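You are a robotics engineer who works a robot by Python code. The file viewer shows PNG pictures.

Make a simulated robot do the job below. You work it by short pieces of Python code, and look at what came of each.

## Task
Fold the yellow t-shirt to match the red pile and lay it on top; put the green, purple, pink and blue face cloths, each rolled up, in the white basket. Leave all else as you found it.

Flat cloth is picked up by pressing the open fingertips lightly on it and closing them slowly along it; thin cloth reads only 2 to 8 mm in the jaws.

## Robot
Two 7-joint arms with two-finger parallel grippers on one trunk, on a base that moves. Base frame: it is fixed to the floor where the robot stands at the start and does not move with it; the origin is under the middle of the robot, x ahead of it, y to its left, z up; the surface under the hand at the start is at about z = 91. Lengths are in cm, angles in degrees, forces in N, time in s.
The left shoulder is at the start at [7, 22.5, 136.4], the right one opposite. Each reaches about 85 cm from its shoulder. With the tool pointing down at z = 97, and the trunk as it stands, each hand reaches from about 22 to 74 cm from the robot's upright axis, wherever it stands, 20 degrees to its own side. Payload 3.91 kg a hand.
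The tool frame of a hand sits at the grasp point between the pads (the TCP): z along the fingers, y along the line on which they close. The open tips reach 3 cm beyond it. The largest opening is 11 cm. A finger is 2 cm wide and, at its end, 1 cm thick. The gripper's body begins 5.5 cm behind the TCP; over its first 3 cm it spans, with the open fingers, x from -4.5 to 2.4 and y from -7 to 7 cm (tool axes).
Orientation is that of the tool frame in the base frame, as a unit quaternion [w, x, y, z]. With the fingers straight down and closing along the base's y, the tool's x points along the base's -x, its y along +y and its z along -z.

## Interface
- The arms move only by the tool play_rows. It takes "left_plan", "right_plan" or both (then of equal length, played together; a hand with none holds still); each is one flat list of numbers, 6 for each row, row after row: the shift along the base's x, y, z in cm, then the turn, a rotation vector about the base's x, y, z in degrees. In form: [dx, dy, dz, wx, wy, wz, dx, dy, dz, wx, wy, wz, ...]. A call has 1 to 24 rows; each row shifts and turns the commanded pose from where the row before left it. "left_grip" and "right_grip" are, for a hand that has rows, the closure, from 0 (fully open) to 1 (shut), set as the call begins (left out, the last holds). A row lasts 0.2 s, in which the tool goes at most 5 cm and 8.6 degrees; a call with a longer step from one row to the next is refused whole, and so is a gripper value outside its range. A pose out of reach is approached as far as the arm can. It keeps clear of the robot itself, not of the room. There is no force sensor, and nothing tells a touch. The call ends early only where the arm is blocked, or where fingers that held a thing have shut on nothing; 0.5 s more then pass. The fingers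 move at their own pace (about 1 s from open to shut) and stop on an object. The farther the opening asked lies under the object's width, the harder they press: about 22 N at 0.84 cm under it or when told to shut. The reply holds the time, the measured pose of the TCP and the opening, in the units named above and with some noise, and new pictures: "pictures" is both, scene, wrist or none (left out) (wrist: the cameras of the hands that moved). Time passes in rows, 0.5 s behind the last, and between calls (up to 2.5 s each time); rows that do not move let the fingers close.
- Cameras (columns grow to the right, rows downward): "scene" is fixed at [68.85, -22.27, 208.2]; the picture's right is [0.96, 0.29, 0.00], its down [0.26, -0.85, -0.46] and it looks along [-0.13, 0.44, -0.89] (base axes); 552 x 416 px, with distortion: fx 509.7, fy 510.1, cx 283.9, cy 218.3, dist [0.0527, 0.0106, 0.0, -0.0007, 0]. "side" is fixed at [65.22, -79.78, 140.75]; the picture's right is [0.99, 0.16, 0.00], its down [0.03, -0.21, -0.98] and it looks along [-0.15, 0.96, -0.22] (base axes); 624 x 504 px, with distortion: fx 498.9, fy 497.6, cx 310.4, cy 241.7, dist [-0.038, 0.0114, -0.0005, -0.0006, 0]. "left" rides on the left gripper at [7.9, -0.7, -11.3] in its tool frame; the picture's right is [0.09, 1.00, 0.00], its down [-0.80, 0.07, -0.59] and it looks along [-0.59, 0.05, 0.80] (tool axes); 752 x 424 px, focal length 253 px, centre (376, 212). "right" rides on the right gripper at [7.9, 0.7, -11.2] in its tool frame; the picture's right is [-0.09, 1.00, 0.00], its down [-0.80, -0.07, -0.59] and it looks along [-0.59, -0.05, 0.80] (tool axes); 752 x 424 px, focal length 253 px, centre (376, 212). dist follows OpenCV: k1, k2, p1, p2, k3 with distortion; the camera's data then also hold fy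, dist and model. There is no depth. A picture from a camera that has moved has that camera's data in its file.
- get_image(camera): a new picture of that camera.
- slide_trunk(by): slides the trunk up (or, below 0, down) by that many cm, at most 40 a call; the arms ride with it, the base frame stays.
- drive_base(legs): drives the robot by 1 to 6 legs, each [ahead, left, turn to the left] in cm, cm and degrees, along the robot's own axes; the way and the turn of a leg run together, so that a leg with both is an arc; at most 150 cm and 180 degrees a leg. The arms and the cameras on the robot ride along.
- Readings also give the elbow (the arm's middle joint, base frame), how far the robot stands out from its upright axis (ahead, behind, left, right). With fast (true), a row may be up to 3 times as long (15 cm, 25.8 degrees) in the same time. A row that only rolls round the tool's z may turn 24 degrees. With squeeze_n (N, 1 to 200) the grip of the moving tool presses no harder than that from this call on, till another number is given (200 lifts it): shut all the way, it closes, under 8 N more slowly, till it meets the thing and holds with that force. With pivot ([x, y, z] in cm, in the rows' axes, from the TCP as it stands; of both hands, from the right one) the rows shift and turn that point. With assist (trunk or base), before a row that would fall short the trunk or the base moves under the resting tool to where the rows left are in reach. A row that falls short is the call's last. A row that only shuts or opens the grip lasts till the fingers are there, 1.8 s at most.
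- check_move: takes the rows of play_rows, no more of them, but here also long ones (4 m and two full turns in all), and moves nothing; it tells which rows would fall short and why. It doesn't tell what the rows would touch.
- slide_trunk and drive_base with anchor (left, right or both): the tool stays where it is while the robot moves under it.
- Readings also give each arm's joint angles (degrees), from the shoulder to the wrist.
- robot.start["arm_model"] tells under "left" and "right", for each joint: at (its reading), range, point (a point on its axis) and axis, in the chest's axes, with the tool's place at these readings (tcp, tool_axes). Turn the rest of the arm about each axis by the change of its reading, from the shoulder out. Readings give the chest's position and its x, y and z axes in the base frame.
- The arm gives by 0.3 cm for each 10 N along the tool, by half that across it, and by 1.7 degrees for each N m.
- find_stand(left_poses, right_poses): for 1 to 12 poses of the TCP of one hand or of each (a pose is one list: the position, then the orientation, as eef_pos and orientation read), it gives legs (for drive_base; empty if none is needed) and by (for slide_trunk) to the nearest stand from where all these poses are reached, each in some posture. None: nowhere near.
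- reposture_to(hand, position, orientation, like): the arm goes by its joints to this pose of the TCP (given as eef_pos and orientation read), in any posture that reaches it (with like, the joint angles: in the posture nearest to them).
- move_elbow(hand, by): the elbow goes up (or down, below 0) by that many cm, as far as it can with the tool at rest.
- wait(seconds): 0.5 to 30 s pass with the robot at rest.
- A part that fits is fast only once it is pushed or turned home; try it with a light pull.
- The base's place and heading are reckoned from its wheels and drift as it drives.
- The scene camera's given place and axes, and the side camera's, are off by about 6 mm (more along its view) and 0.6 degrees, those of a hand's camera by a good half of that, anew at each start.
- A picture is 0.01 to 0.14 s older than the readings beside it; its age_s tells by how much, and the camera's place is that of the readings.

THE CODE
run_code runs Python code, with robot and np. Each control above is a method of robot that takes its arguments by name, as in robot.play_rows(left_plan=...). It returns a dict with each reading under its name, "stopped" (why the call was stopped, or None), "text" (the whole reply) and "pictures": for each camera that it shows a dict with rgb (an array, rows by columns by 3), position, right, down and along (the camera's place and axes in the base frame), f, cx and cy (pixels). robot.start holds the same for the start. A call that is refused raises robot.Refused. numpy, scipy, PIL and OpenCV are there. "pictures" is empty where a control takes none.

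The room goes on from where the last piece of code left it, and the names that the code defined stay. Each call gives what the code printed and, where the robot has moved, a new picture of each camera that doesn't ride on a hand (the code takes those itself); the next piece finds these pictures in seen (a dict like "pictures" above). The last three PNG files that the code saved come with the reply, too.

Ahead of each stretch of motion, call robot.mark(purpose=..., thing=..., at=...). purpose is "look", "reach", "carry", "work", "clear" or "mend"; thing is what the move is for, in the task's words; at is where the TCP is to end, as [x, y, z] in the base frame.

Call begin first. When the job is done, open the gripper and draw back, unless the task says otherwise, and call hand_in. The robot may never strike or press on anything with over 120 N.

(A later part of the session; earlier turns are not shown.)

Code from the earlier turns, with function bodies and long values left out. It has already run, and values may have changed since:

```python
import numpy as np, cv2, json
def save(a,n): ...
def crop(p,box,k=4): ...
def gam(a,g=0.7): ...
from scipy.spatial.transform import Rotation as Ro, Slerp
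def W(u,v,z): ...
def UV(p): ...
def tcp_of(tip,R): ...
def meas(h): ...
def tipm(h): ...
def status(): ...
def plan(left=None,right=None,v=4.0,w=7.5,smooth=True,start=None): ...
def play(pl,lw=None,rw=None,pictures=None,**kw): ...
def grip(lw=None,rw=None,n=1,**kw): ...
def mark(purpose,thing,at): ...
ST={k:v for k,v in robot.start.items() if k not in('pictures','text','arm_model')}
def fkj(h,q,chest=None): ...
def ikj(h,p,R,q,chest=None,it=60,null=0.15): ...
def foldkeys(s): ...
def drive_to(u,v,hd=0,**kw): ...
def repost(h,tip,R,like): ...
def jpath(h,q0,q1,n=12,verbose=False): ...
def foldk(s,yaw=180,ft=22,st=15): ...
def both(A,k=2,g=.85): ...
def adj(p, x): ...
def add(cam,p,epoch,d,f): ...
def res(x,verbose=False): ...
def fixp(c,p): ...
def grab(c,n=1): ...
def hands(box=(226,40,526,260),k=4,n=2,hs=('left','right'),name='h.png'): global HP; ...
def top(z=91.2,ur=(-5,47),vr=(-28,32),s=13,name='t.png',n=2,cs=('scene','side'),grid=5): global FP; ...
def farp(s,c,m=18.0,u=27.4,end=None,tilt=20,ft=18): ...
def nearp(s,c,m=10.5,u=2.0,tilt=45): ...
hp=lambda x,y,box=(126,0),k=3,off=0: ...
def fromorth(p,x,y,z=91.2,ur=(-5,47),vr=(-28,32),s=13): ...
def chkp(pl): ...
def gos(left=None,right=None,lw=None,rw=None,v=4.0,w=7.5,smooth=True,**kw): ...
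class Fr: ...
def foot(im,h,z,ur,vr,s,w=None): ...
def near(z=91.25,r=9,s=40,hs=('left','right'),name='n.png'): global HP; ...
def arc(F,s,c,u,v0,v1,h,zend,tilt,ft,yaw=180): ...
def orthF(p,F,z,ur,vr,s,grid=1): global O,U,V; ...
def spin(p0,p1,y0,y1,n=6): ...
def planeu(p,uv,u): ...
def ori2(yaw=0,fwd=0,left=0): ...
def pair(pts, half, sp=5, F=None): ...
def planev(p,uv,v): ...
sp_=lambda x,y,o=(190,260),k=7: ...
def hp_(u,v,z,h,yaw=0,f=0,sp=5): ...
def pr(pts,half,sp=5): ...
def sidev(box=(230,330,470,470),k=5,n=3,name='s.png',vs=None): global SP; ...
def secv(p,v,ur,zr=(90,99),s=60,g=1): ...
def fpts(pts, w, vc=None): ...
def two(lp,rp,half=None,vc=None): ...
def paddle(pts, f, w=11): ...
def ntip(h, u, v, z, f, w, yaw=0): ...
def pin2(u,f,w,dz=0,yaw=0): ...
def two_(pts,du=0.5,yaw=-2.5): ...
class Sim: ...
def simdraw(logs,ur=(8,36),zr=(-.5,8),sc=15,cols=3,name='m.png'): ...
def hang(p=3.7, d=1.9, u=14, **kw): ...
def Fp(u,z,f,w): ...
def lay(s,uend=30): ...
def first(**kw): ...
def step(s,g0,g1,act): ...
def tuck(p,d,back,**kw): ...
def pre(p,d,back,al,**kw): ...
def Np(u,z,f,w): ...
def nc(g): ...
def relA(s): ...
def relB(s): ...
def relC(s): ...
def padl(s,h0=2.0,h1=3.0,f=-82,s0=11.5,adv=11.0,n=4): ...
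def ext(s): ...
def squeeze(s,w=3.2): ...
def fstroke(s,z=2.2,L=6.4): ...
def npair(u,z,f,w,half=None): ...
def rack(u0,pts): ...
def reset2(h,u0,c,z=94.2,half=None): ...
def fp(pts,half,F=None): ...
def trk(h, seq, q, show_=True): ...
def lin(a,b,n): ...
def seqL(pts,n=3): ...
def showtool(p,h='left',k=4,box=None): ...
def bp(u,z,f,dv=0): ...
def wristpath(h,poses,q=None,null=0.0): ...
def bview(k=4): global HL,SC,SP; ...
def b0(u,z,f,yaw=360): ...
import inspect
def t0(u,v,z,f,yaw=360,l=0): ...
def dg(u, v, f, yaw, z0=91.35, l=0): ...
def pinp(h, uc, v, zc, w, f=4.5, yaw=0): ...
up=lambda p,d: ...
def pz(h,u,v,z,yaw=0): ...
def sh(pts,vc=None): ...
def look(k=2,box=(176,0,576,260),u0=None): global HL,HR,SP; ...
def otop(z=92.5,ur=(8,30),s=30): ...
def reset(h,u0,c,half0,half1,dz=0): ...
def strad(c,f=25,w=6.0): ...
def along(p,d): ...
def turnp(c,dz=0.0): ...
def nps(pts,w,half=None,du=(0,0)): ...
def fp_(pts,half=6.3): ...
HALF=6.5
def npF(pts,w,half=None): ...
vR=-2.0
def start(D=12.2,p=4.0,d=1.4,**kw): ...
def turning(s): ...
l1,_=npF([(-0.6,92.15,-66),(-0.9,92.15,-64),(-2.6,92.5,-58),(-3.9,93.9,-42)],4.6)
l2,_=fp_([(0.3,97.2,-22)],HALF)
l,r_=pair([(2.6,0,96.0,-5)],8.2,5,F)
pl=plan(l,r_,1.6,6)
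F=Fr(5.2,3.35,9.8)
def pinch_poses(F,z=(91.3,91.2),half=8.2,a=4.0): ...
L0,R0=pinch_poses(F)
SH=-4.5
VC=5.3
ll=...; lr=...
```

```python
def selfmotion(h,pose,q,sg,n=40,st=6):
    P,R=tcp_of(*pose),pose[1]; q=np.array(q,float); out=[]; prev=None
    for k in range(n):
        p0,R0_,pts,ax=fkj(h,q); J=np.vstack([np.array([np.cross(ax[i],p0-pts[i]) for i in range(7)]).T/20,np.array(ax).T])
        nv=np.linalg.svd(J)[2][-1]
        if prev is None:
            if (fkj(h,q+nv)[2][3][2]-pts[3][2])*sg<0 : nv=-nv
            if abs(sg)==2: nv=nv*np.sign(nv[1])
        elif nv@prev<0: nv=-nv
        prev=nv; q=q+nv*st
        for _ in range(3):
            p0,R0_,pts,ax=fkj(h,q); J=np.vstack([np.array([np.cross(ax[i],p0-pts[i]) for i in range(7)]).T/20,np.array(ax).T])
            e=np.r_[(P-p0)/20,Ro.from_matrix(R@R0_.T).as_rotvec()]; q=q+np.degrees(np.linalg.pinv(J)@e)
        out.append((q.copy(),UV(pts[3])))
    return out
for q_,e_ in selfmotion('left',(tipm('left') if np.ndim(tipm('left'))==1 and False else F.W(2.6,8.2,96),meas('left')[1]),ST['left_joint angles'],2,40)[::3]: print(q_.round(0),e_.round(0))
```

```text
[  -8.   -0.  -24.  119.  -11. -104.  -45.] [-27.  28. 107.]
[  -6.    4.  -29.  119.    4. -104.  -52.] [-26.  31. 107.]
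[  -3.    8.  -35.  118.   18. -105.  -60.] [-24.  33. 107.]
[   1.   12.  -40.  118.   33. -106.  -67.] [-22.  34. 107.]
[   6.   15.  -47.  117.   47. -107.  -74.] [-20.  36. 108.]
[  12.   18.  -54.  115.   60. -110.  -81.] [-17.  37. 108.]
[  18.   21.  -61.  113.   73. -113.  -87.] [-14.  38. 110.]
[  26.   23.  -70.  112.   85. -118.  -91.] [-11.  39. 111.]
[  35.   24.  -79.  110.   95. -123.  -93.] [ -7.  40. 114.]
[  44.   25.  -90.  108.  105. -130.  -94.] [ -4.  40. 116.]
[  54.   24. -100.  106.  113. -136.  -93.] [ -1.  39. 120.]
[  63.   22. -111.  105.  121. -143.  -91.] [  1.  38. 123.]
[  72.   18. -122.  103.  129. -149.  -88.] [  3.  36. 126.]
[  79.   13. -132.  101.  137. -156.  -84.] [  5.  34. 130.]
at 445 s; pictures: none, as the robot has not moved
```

```python
qa=np.array(ST['left_joint angles'],float)
for tgtz in (96,101):
    T=(F.W(4.0,8.2,tgtz),L0[1]); qb,e=ikj('left',tcp_of(*T),T[1],np.array([75,33,-98,105,-70,-12,75.]),it=40,null=0.05)
    print(qb.round(0),e)
    for s_ in np.linspace(0,1,9):
        q_=qa+(qb-qa)*s_; p,R,pts,ax=fkj('left',q_)
        print('  tip',UV(p+3*R[:,2]).round(1),'cam',UV(p+R@np.array([7.9,-.7,-11.3])).round(0),'elb',UV(pts[3]).round(0),'z',R[:,2].round(2))
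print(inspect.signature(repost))
```

```text
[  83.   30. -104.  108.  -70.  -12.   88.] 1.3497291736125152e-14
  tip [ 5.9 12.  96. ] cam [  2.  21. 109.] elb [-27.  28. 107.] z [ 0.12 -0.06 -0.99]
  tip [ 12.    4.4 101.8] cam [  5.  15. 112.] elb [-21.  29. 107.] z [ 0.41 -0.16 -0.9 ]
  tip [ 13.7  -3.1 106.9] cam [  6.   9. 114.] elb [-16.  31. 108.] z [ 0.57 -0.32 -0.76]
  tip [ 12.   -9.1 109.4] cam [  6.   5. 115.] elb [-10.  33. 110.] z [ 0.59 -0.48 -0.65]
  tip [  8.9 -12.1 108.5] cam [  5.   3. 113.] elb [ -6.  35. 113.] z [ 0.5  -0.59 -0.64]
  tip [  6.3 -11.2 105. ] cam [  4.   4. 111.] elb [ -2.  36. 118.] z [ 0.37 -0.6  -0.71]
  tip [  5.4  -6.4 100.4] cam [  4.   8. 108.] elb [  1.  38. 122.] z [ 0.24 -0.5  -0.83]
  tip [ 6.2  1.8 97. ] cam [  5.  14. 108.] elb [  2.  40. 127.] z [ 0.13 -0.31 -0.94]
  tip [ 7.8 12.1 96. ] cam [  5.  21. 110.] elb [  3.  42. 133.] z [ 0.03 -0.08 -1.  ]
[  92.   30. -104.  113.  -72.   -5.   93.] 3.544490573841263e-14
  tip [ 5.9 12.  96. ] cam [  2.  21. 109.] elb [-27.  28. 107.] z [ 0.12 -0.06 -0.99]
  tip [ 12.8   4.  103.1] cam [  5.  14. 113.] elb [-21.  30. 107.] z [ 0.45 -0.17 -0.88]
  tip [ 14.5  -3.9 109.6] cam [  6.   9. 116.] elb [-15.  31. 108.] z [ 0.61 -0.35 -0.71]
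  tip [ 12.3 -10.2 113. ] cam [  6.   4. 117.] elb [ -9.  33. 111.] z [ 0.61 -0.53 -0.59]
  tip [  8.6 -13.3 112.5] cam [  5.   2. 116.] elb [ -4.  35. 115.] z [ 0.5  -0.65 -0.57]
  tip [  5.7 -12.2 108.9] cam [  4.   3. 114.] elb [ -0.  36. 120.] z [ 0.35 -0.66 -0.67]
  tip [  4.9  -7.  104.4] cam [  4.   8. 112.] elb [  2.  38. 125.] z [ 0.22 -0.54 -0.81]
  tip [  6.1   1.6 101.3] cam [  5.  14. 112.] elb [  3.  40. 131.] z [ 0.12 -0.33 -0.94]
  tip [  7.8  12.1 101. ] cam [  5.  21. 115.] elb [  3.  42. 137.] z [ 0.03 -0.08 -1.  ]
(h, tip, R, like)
at 445 s; pictures: none, as the robot has not moved
```

```python
for f_ in (-30,-38):
    T=(F.W(5.5,8.2,97),F.Rz@ori2(270,f_,5)); q_=qa.copy()
    for k in np.linspace(0.1,1,10):
        Tk=(F.W(2.6+2.9*k,8.2,96+k),F.Rz@ori2(270,-5+(f_+5)*k,5)); q_,e=ikj('left',tcp_of(*Tk),Tk[1],q_,it=10,null=0.0)
    print(f_,q_.round(0))
    for sg in (2,):
        for a_,b_ in selfmotion('left',T,q_,sg,44,6)[::4]: print('   ',a_.round(0),b_.round(0))
```

```text
-30 [  8.  31. -50. 124. -15. -87.  -8.]
    [  9.  32. -51. 124. -10. -87. -12.] [-19.  44. 111.]
    [ 11.  34. -58. 124.   8. -87. -25.] [-18.  44. 111.]
    [ 15.  34. -65. 124.  27. -87. -38.] [-16.  44. 112.]
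    [ 19.  33. -72. 123.  45. -88. -50.] [-15.  44. 112.]
    [ 24.  31. -79. 121.  64. -89. -63.] [-13.  43. 112.]
    [ 31.  29. -87. 119.  82. -92. -75.] [-10.  42. 113.]
    [ 40.  27. -97. 116.  98. -97. -82.] [ -6.  41. 115.]
    [  53.   24. -111.  114.  111. -104.  -82.] [ -2.  39. 119.]
    [  66.   18. -125.  112.  121. -113.  -78.] [  2.  37. 124.]
    [  77.   10. -138.  111.  130. -121.  -72.] [  5.  33. 128.]
    [  86.   -1. -151.  109.  139. -130.  -64.] [  6.  27. 133.]
-38 [ 31.  41. -76. 125. -14. -85.  12.]
    [ 31.  41. -78. 125.  -9. -85.   9.] [-11.  47. 116.]
    [ 34.  41. -85. 125.   9. -85.  -4.] [-10.  47. 117.]
    [ 37.  40. -91. 124.  28. -85. -18.] [ -9.  47. 117.]
    [ 40.  38. -97. 123.  46. -86. -31.] [ -8.  46. 117.]
    [  43.   34. -103.  121.   65.  -87.  -45.] [ -7.  44. 117.]
    [  46.   30. -109.  119.   83.  -89.  -58.] [ -5.  42. 118.]
    [  54.   25. -118.  116.  100.  -94.  -66.] [ -2.  40. 119.]
    [  65.   17. -131.  114.  112. -102.  -65.] [  2.  36. 123.]
    [  76.    8. -143.  113.  122. -111.  -60.] [  5.  32. 128.]
    [  84.   -4. -155.  111.  132. -120.  -52.] [  5.  26. 132.]
    [  90.  -17. -167.  110.  141. -128.  -43.] [  4.  19. 135.]
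at 445 s; pictures: none, as the robot has not moved
```

```python
def selfmotion(h,pose,q,j,sg,n=40,st=6):
    P,R=tcp_of(*pose),pose[1]; q=np.array(q,float); out=[]; prev=None
    Jf=lambda p0,pts,ax: np.vstack([np.array([np.cross(ax[i],p0-pts[i]) for i in range(7)]).T/20,np.array(ax).T])
    for k in range(n):
        p0,R0_,pts,ax=fkj(h,q); nv=np.linalg.svd(Jf(p0,pts,ax))[2][-1]
        if prev is None: nv=nv*np.sign(nv[j])*sg
        elif nv@prev<0: nv=-nv
        prev=nv; q=q+nv*st
        for _ in range(3):
            p0,R0_,pts,ax=fkj(h,q); e=np.r_[(P-p0)/20,Ro.from_matrix(R@R0_.T).as_rotvec()]; q=q+np.degrees(np.linalg.pinv(Jf(p0,pts,ax))@e)
        out.append((q.copy(),UV(pts[3])))
    return out
for f_,uu in ((-25,5.5),(-38,5.5),(-38,10)):
    T=(F.W(uu,8.2,97),F.Rz@ori2(270,f_,5)); q_=qa.copy()
    for k in np.linspace(0.1,1,10):
        Tk=(F.W(2.6+(uu-2.6)*k,8.2,96+k),F.Rz@ori2(270,-5+(f_+5)*k,5)); q_,e=ikj('left',tcp_of(*Tk),Tk[1],q_,it=10,null=0.0)
    print(f_,uu,q_.round(0))
    for a_,b_ in selfmotion('left',T,q_,4,-1,48,6)[::5]: print('   ',a_.round(0),b_.round(0))
```

```text
-25 5.5 [  0.  22. -39. 123. -16. -90. -19.]
    [ -0.  22. -38. 123. -21. -90. -16.] [-22.  39. 108.]
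    [ -1.  16. -31. 122. -45. -91.  -1.] [-23.  37. 107.]
    [ -1.   9. -24. 119. -69. -94.  14.] [-23.  33. 107.]
    [  -2.   -3.  -16.  116.  -92. -100.   25.] [-23.  27. 107.]
    [  -5.  -19.   -5.  113. -111. -110.   27.] [-25.  19. 108.]
    [  -5.  -37.    8.  110. -125. -122.   22.] [-25.  12. 112.]
    [   0.  -53.   26.  108. -137. -132.   14.] [-23.   6. 118.]
    [  12.  -63.   47.  107. -145. -139.    6.] [-20.   3. 122.]
    [  29.  -68.   69.  106. -151. -143.    0.] [-18.   2. 125.]
    [  47.  -69.   92.  106. -156. -146.   -4.] [-16.   2. 128.]
-38 5.5 [ 31.  41. -76. 125. -14. -85.  12.]
    [ 30.  40. -75. 125. -18. -85.  16.] [-11.  47. 116.]
    [ 28.  37. -67. 123. -42. -86.  33.] [-11.  46. 115.]
    [ 26.  32. -61. 121. -65. -87.  50.] [-11.  44. 113.]
    [ 22.  26. -55. 118. -88. -90.  66.] [-12.  41. 111.]
    [  13.   15.  -43.  115. -107.  -98.   71.] [-16.  36. 108.]
    [   1.    2.  -28.  113. -121. -110.   65.] [-22.  29. 107.]
    [  -7.  -15.  -14.  111. -133. -121.   56.] [-26.  21. 108.]
    [ -10.  -33.    0.  109. -144. -131.   44.] [-27.  13. 111.]
    [  -8.  -50.   17.  108. -155. -139.   32.] [-26.   7. 117.]
    [   2.  -62.   37.  107. -164. -143.   21.] [-23.   3. 121.]
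-38 10 [ 24.  39. -65. 120.  -9. -81.  -1.]
    [ 25.  38. -65. 120. -13. -81.   2.] [-13.  46. 115.]
    [ 27.  37. -62. 119. -36. -81.  22.] [-11.  46. 115.]
    [ 32.  35. -62. 117. -57. -80.  43.] [ -9.  45. 115.]
    [ 40.  32. -69. 115. -74. -77.  64.] [ -6.  43. 117.]
    [ 55.  31. -84. 114. -80. -70.  82.] [ -2.  43. 122.]
    [  72.   28. -102.  114.  -76.  -61.   95.] [  2.  41. 128.]
    [  88.   19. -120.  115.  -69.  -52.  106.] [  5.  37. 135.]
    [ 102.    7. -135.  117.  -59.  -43.  118.] [  6.  31. 142.]
    [ 114.  -10. -146.  118.  -47.  -35.  130.] [  3.  23. 147.]
    [ 123.  -28. -155.  119.  -33.  -29.  143.] [ -2.  14. 149.]
at 445 s; pictures: none, as the robot has not moved
```

```python
LIFT=[(10.3,4.3,98,-8),(11.3,VC,105,-18),(13.5+SH,VC,111.3,-25)]
ll,lr=pair(LIFT+sh([(16.2,110.7,-24),(21.6,105.3,-22),(26.0,100.2,-26),(28.5,96.6,-46),(28.9,95.3,-62)]),8.45)
print(chkp(plan([up(L0,1.5),L0]+ll,[up(R0,1.5),R0]+lr,4,8.5)))
wristpath('left',[up(L0,1.5),L0]+ll,null=0.1)
```

```text
True
[ 7.8 12.1 92.8] [  -6.   -4.  -20.  110.   -7. -103.  -53.] 0.0 J5 [  0.8  17.2 112.6] top 117.4 front 4.9 elb [-25.  27. 107.]
[ 7.8 12.1 91.3] [  -6.   -2.  -22.  109.   -1. -101.  -56.] 0.0 J5 [  0.6  16.9 111.4] top 116.1 front 4.6 elb [-26.  28. 107.]
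[10.3 12.8 98. ] [  -2.   -0.  -23.  116.    1. -105.  -66.] 0.0 J5 [  1.   17.4 116.6] top 121.6 front 5.6 elb [-23.  28. 107.]
[ 11.3  13.8 105. ] [   1.    6.  -27.  127.    5. -107.  -65.] 0.0 J5 [ -0.9  18.4 121.5] top 126.7 front 4.1 elb [-22.  31. 107.]
[  9.   13.8 111.3] [   5.   12.  -33.  138.    6. -112.  -59.] 0.0 J5 [ -4.3  18.9 125.8] top 130.9 front 0.8 elb [-20.  34. 107.]
[ 11.7  13.8 110.7] [   8.    9.  -31.  132.    9. -112.  -65.] 0.0 J5 [ -1.7  18.4 125.4] top 130.6 front 3.4 elb [-18.  33. 107.]
[ 17.1  13.8 105.3] [   9.    5.  -27.  119.   12. -102.  -73.] 0.0 J5 [  3.1  17.7 121.3] top 126.5 front 8.0 elb [-18.  31. 107.]
[ 21.5  13.8 100.2] [  8.   4. -25. 109.  11. -88. -75.] 0.0 J5 [  5.4  17.6 116.8] top 121.8 front 10.0 elb [-18.  30. 107.]
[24.  13.8 96.6] [  5.  18. -38. 106.  20. -59. -67.] 0.0 J5 [  1.5  18.6 110.1] top 114.9 front 5.9 elb [-20.  37. 108.]
[24.4 13.8 95.3] [  6.  24. -51. 101.  36. -37. -66.] 0.0 J5 [ -2.   18.  104.6] top 109.5 front 2.1 elb [-20.  40. 109.]
at 445 s; pictures: scene, side
```

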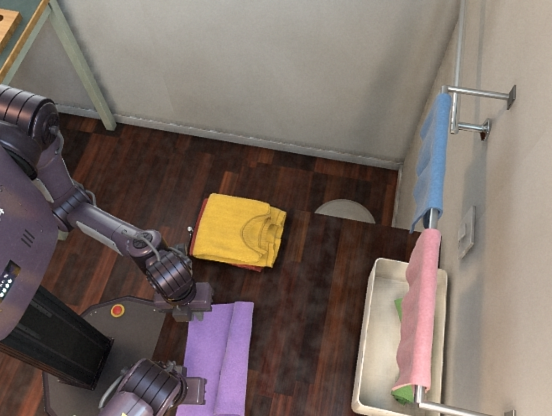

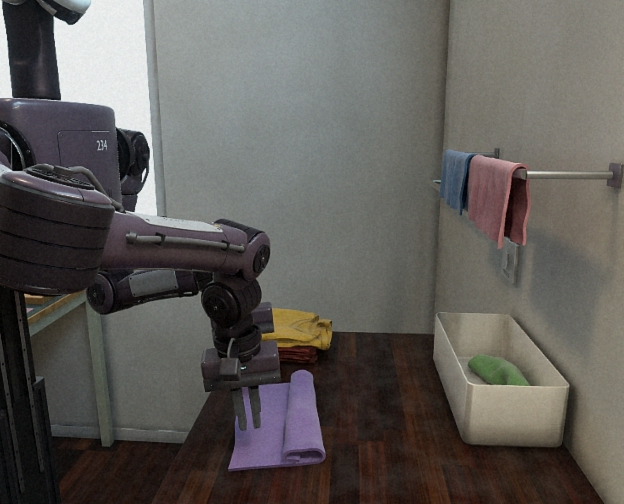

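```python
r=gos([up(L0,2.0),up(L0,0.9),L0],[up(R0,2.0),up(R0,0.9),R0],lw=4.4,rw=4.4,v=1.2)
HL=grab('left',2); HR=grab('right',2); otop(91.5,(-1,21))
r=grip(0,0,squeeze_n=7)
status(); look(u0=(0,24))
```

```text
left tip uvz [ 7.75 12.24 91.46] w 0.65 err [-0.03  0.13  0.16] 0.6 q [-7.5, -5.0, -17.5, 109.6, -15.5, -100.8, -46.7] elb [6.8, 15.0, 106.6]
right tip uvz [10.6  -4.02 91.42] w 0.49 err [0.05 0.05 0.22] 0.4 q [78.6, 33.4, -105.4, 99.1, -65.6, -10.6, 52.4] elb [37.2, -40.2, 130.8]
t 451.2 chest [3.23, -4.62, 136.45] base [2.9, -4.81, 3.1]
at 451 s; pictures: scene, side, b.png, h.png, a.png
```

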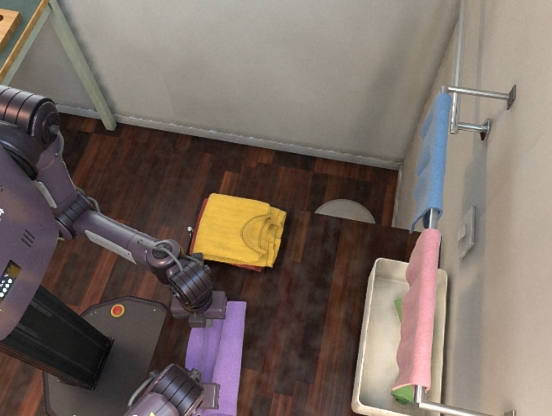

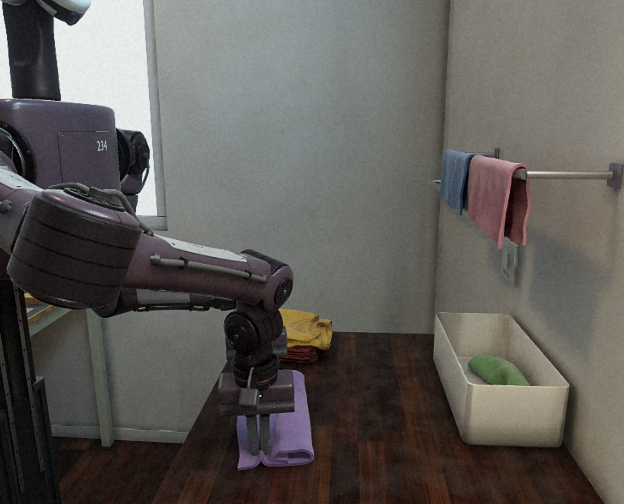

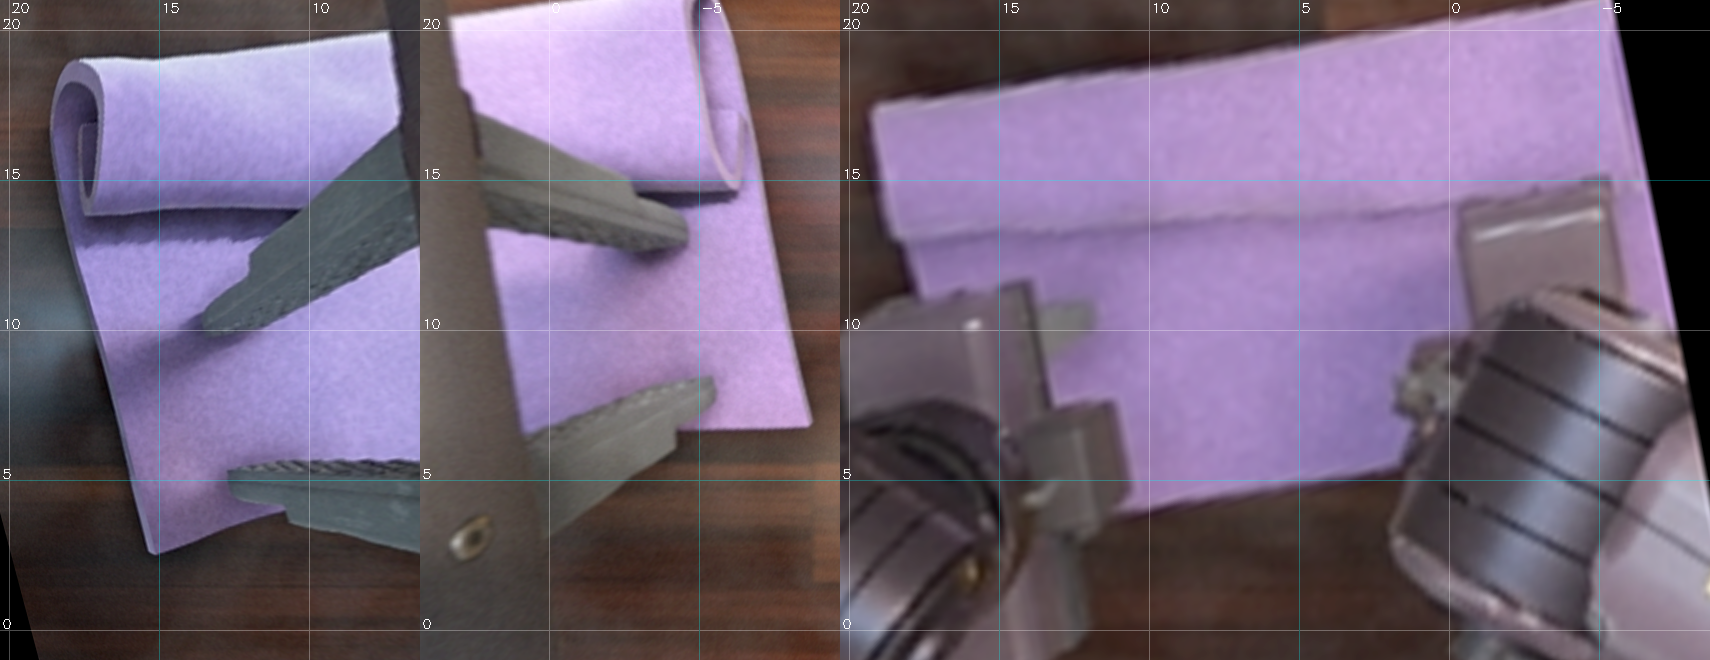

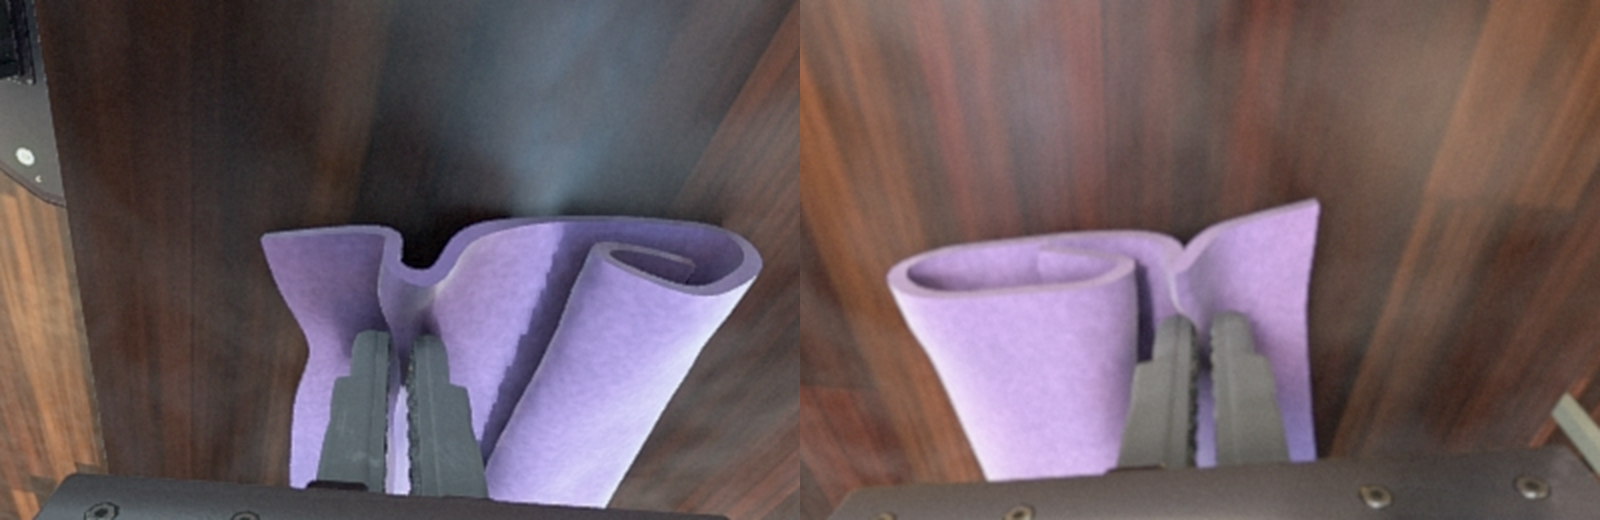

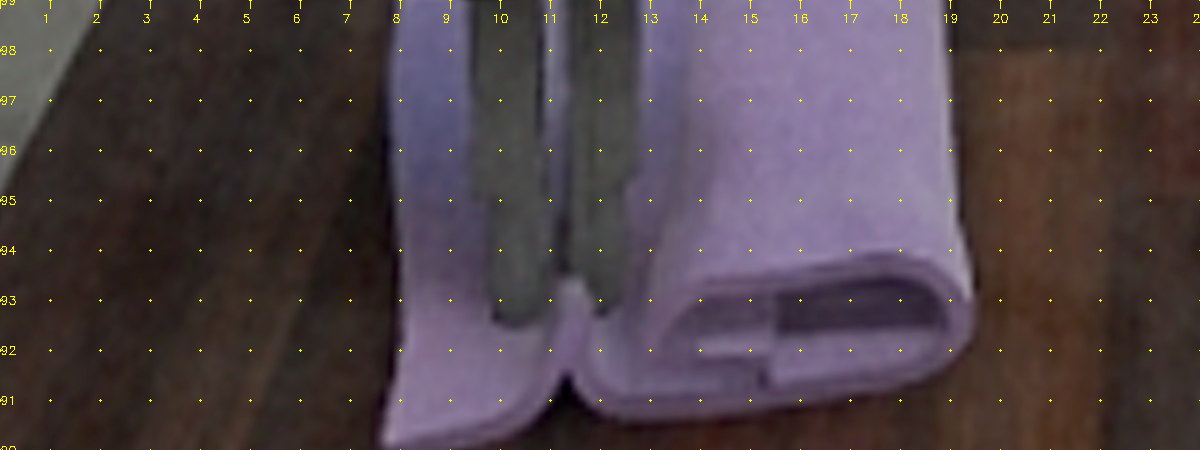

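```python
mark('work','purple face cloth',W(7.7,VC,114))
l0,r0=pair([(4.3,0,94.5,-3)],8.25,5,F)
l,r_=pair(LIFT,8.4)
r=gos(l0+l,r0+r_,v=2.6)
status()
HL=grab('left',2); HR=grab('right',2); SP=grab('side',1)
save(np.hstack([gam(crop(HL,(176,0,576,260),2),.8),gam(crop(HR,(176,0,576,260),2),.8)]),'h.png')
save(gam(crop(SP,(200,290,400,490),4),.85),'a.png')
```

```text
left tip uvz [  8.94  13.79 111.18] w 0.5 err [-0.07  0.09 -0.12] 0.2 q [-2.5, -2.8, -22.4, 138.1, -21.7, -113.0, -50.0] elb [9.3, 16.1, 106.5]
right tip uvz [  9.04  -3.12 111.27] w 0.47 err [ 0.04 -0.02 -0.03] 0.2 q [112.5, 38.6, -107.4, 136.0, -72.1, -15.5, 93.0] elb [34.9, -42.69, 145.4]
t 453.6 chest [3.23, -4.61, 136.51] base [2.9, -4.81, 3.1]
at 456 s; pictures: scene, side, h.png, a.png
```

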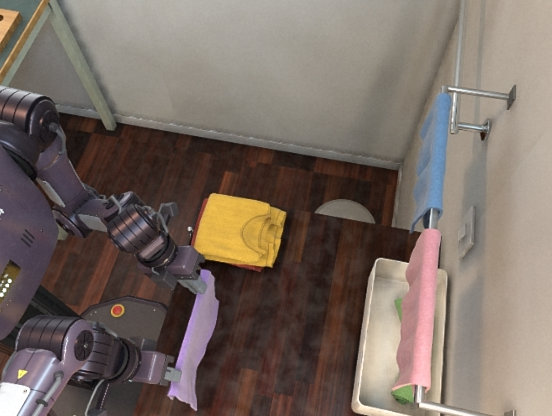

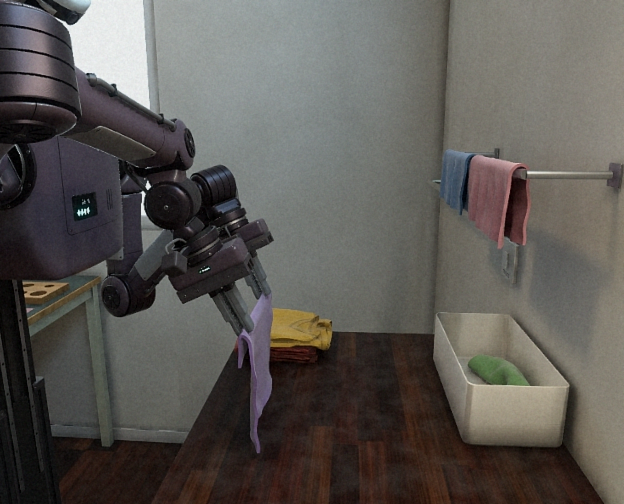

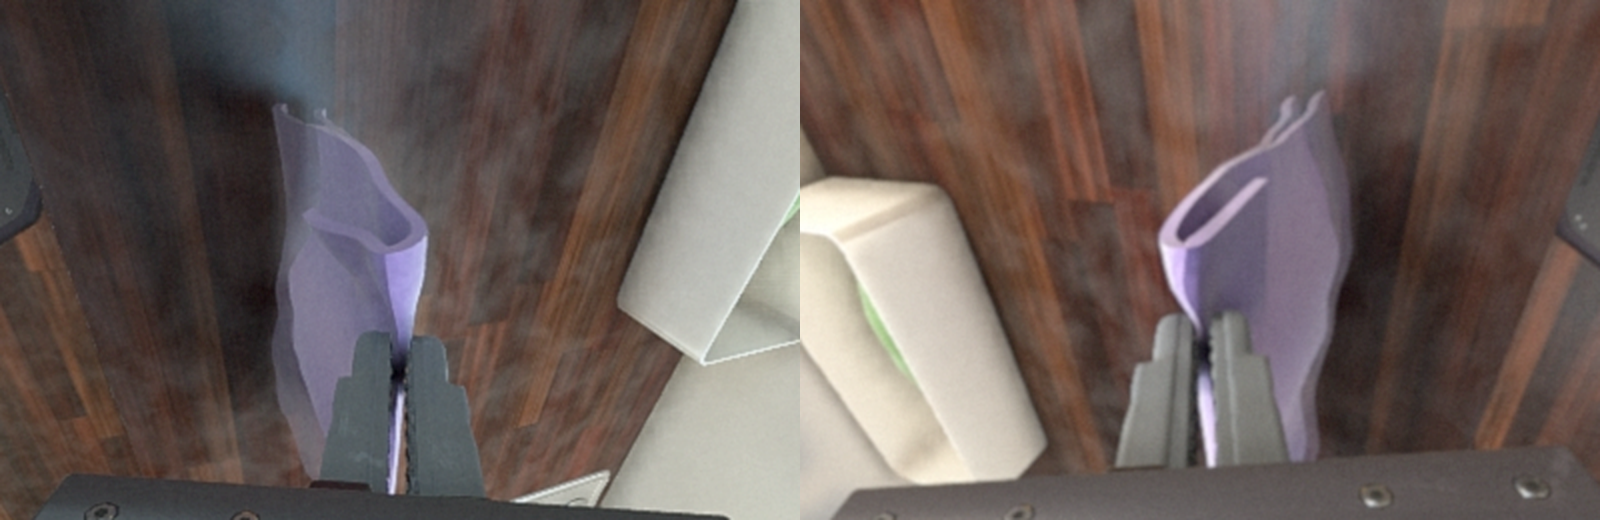

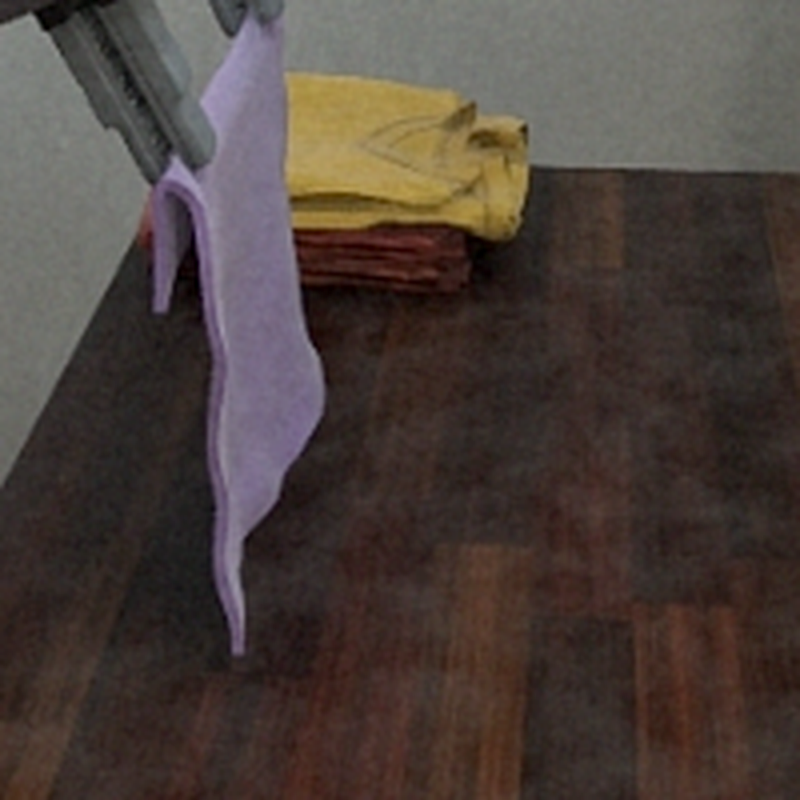

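```python
l,r_=pair([(11.7,VC,109.8,-24),(16.8,VC,104.8,-23),(21.3,VC,100.0,-28)],8.4)
r=gos(l,r_,v=2.4)
status(); look(u0=(6,30)); otop(91.45,(6,28))
save(secv(SP,VC-12,(6,30),(90,102),45),'a.png')
```

```text
left tip uvz [21.2  13.84 99.94] w 0.5 err [-0.1   0.16 -0.06] 0.5 q [5.9, 4.6, -19.1, 110.5, -20.5, -86.1, -48.9] elb [13.5, 20.3, 106.9]
right tip uvz [ 21.28  -3.04 100.01] w 0.47 err [-0.01  0.06  0.02] 0.3 q [96.6, 32.7, -117.2, 107.4, -51.1, -26.1, 66.7] elb [37.9, -40.0, 138.6]
t 459.8 chest [3.37, -4.59, 136.49] base [2.9, -4.81, 3.1]
at 460 s; pictures: scene, side, h.png, b.png, a.png
```

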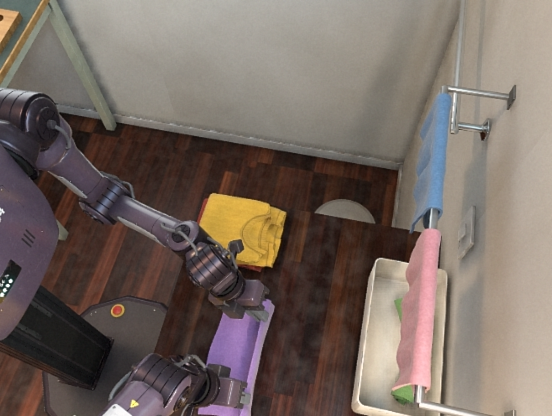

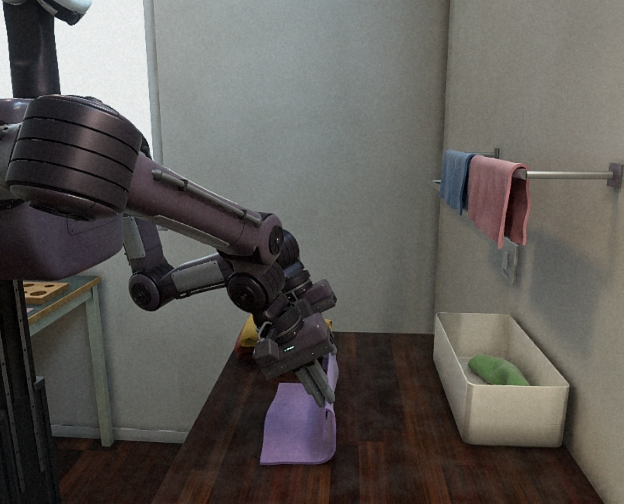

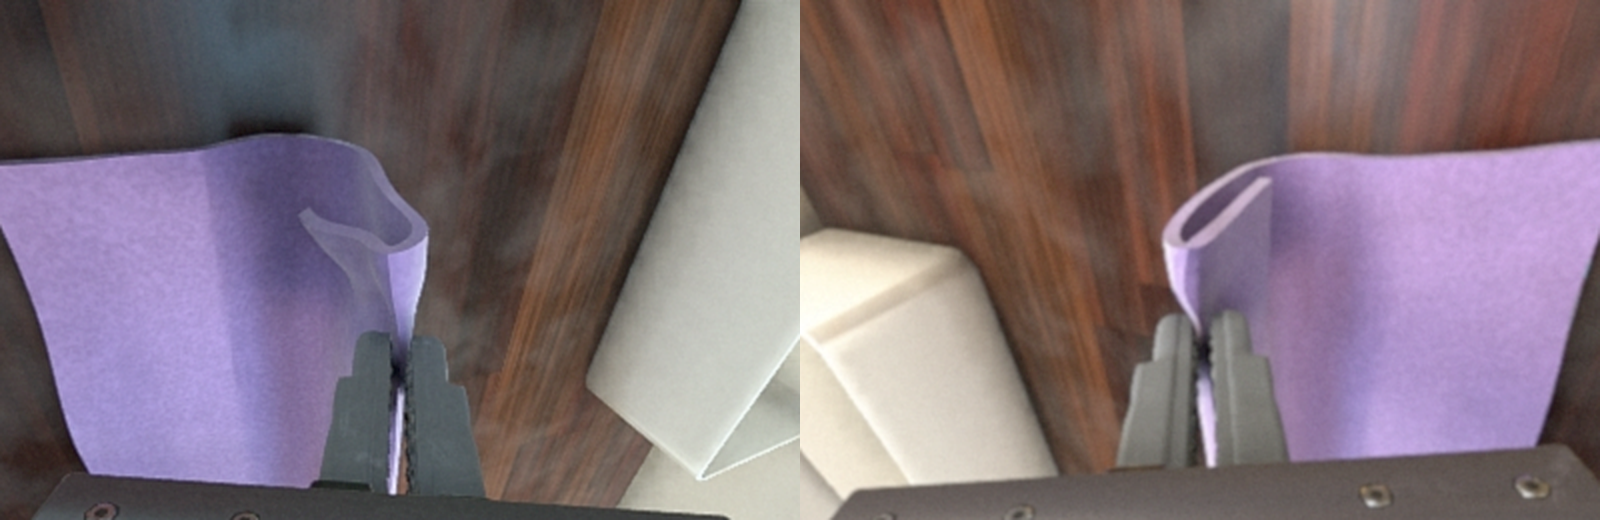

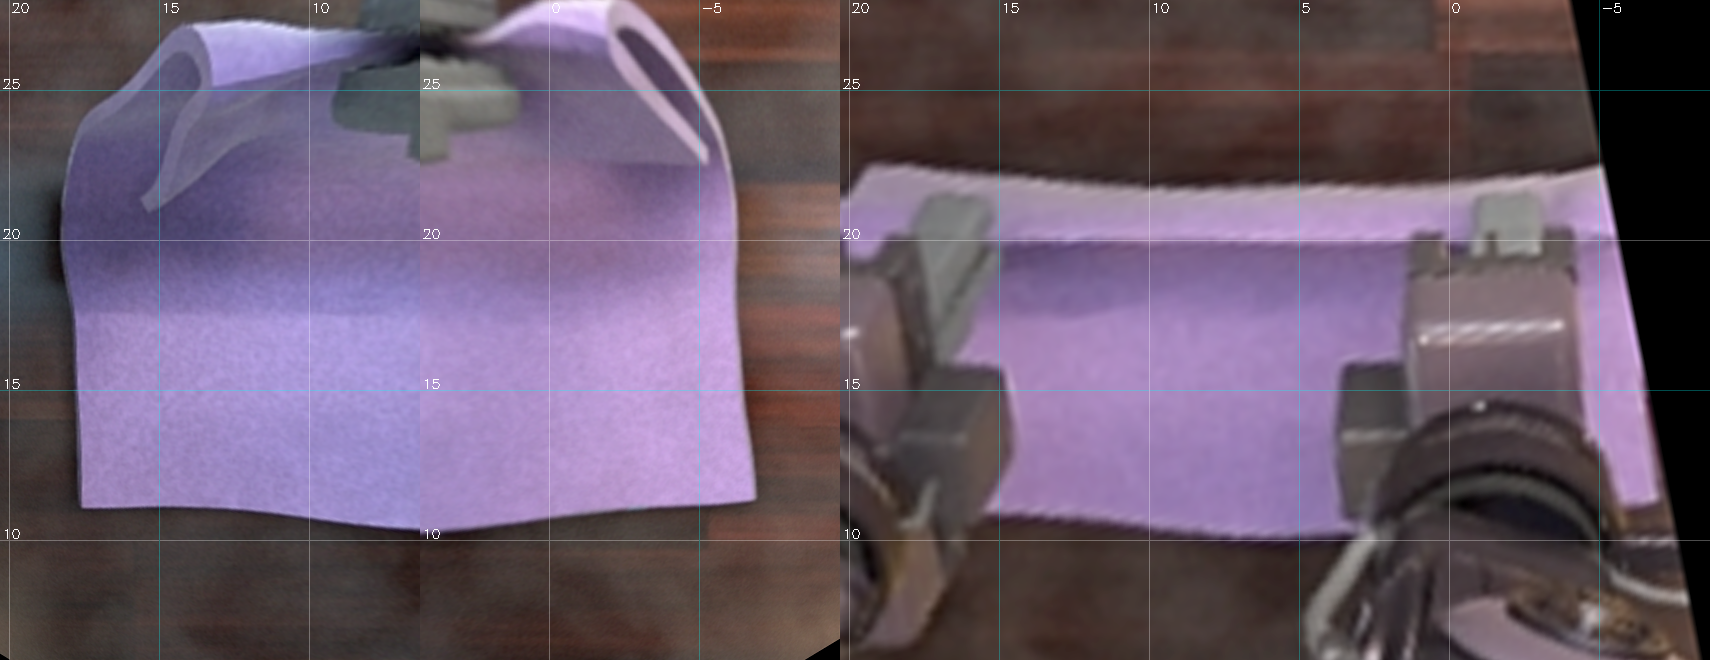

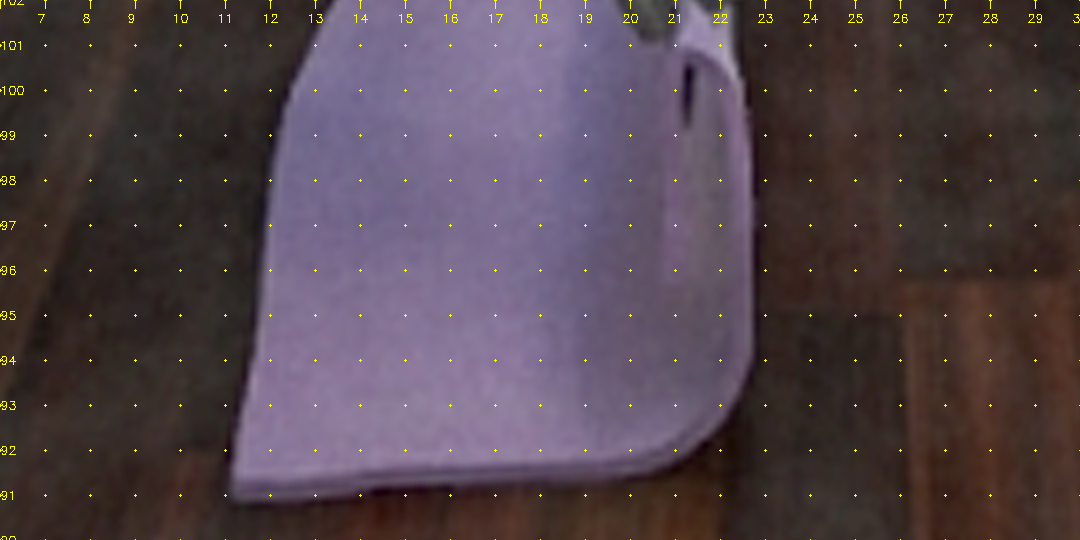

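```python
l,r_=pair([(23.6,VC,97.3,-47),(24.2,VC,95.9,-62)],8.4)
r=gos(l,r_,v=1.6,w=7)
status(); look(u0=(9,31))
```

```text
left tip uvz [24.15 13.89 95.75] w 0.49 err [-0.06  0.21 -0.14] 0.5 q [25.4, 35.5, -76.6, 102.0, 42.3, -46.9, -47.4] elb [19.2, 34.7, 113.6]
right tip uvz [24.2  -2.96 95.92] w 0.45 err [-0.01  0.13  0.02] 0.2 q [89.8, 22.7, -147.3, 104.5, 16.6, -64.3, 34.9] elb [39.6, -35.8, 134.7]
t 461.7 chest [3.35, -4.48, 136.45] base [2.9, -4.81, 3.1]
at 462 s; pictures: scene, side, h.png, a.png
```

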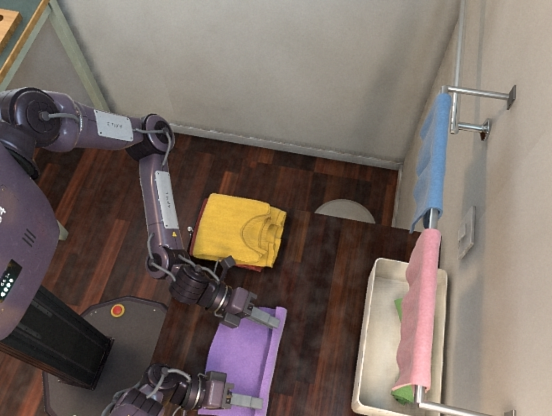

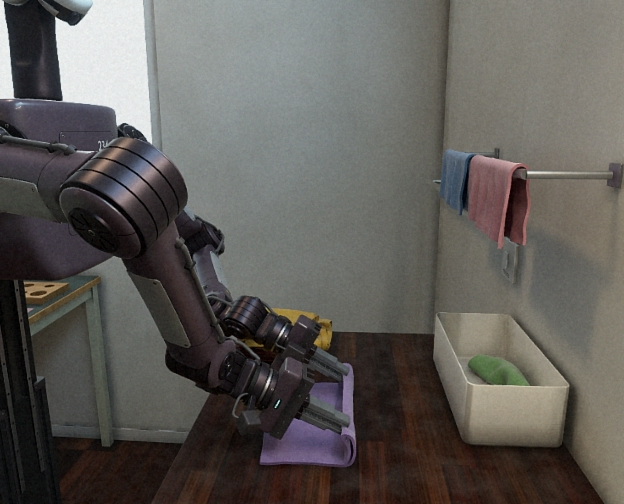

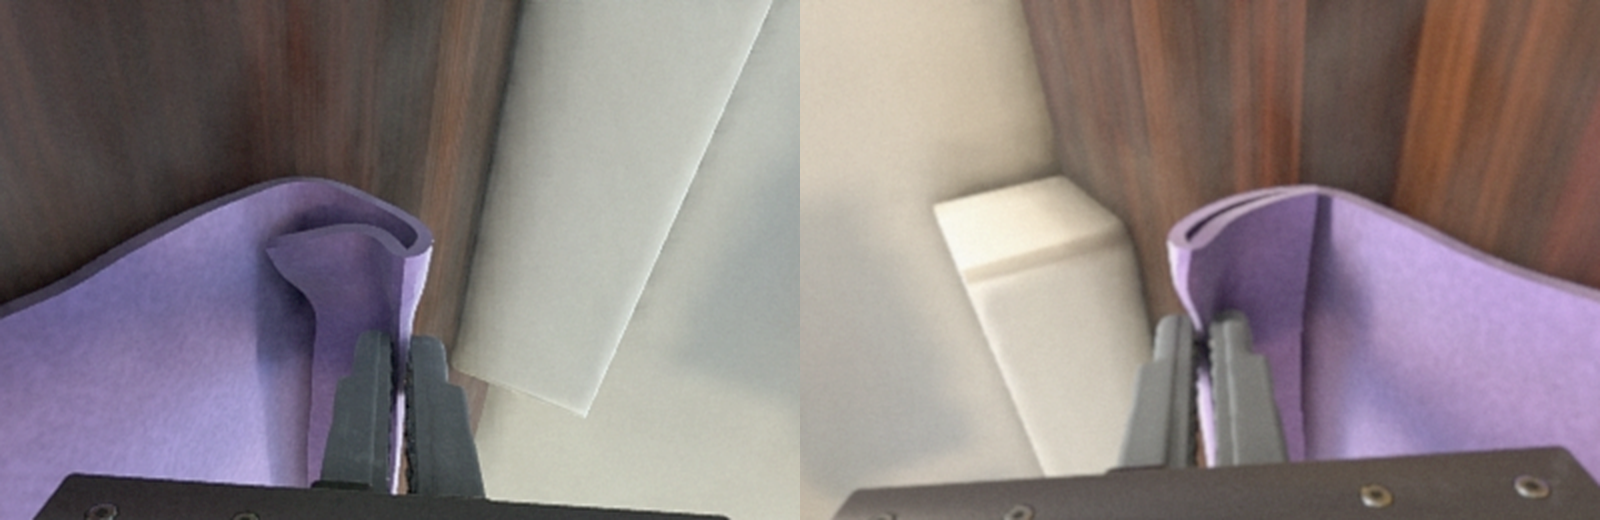

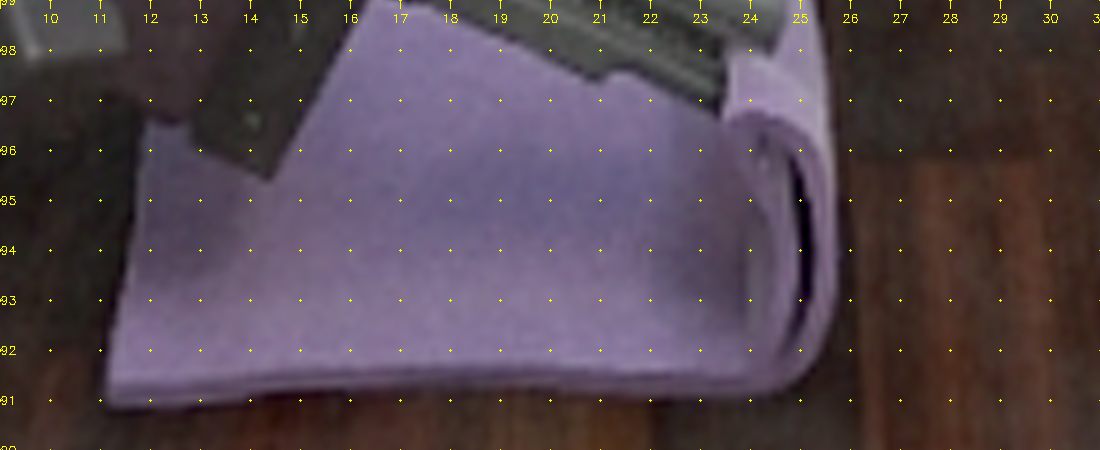

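```python
l,r_=pair([(23.0,VC,96.6,-65),(21.2,VC,95.9,-65),(20.0,VC,94.7,-62)],8.4)
r=gos(l,r_,v=0.8,w=3)
status(); look(u0=(9,31))
```

```text
left tip uvz [19.93 13.85 94.52] w 0.49 err [-0.08  0.15 -0.18] 0.2 q [22.4, 35.9, -81.8, 104.5, 53.0, -45.3, -53.3] elb [17.8, 34.7, 113.0]
right tip uvz [19.99 -3.05 94.68] w 0.45 err [-0.01  0.05 -0.01] 0.3 q [75.9, 29.9, -141.9, 106.3, 45.4, -64.5, -0.2] elb [37.1, -39.2, 128.5]
t 463.6 chest [3.28, -4.56, 136.46] base [2.9, -4.81, 3.1]
at 464 s; pictures: scene, side, h.png, a.png
```

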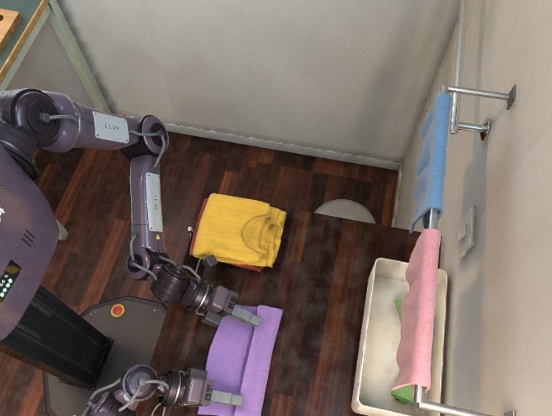

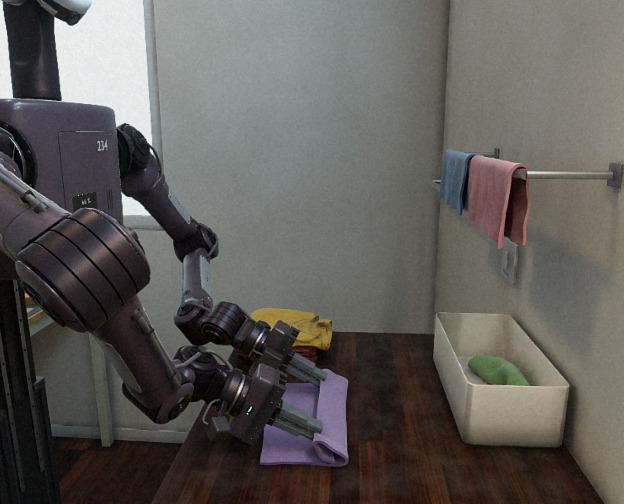

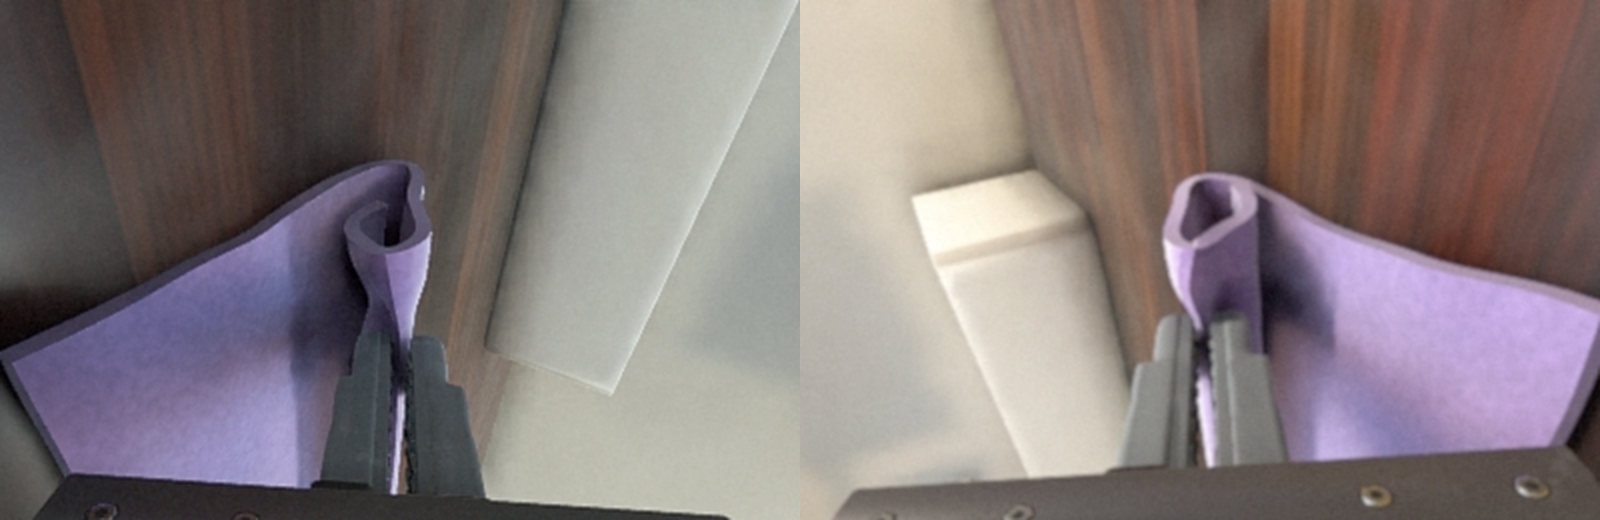

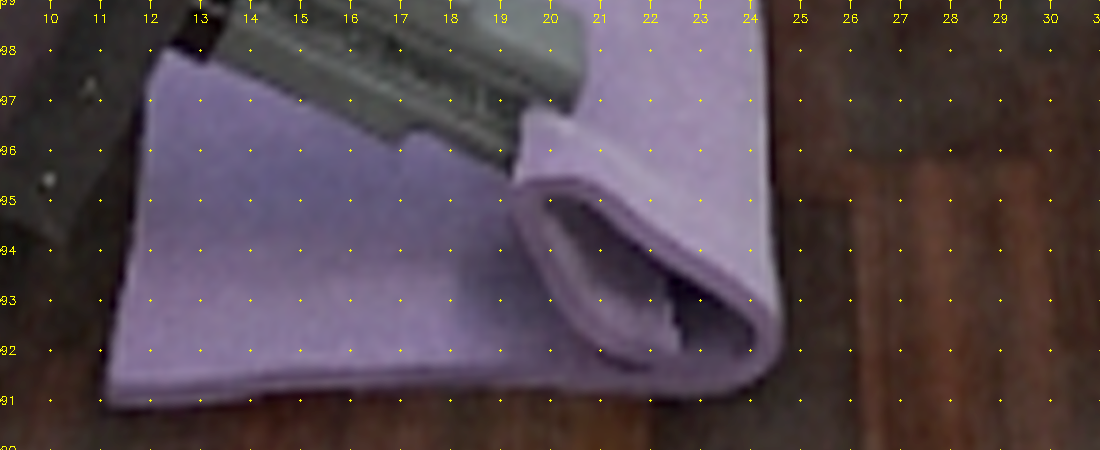

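```python
l,r_=pair([(20.5,VC,93.6,-59),(22.4,VC,93.35,-57)],8.35)
r=gos(l,r_,v=0.6,w=3)
status(); look(u0=(9,31))
```

```text
left tip uvz [22.35 13.84 93.29] w 0.49 err [-0.07  0.2  -0.07] 0.4 q [23.4, 35.7, -75.7, 102.0, 38.6, -49.0, -44.9] elb [18.4, 34.7, 113.3]
right tip uvz [22.4  -3.03 93.38] w 0.45 err [-0.01  0.01  0.01] 0.4 q [66.7, 37.7, -123.2, 103.5, 26.8, -57.5, 0.9] elb [34.1, -42.5, 125.7]
t 465.5 chest [3.3, -4.56, 136.5] base [2.9, -4.81, 3.1]
at 466 s; pictures: scene, side, h.png, a.png
```

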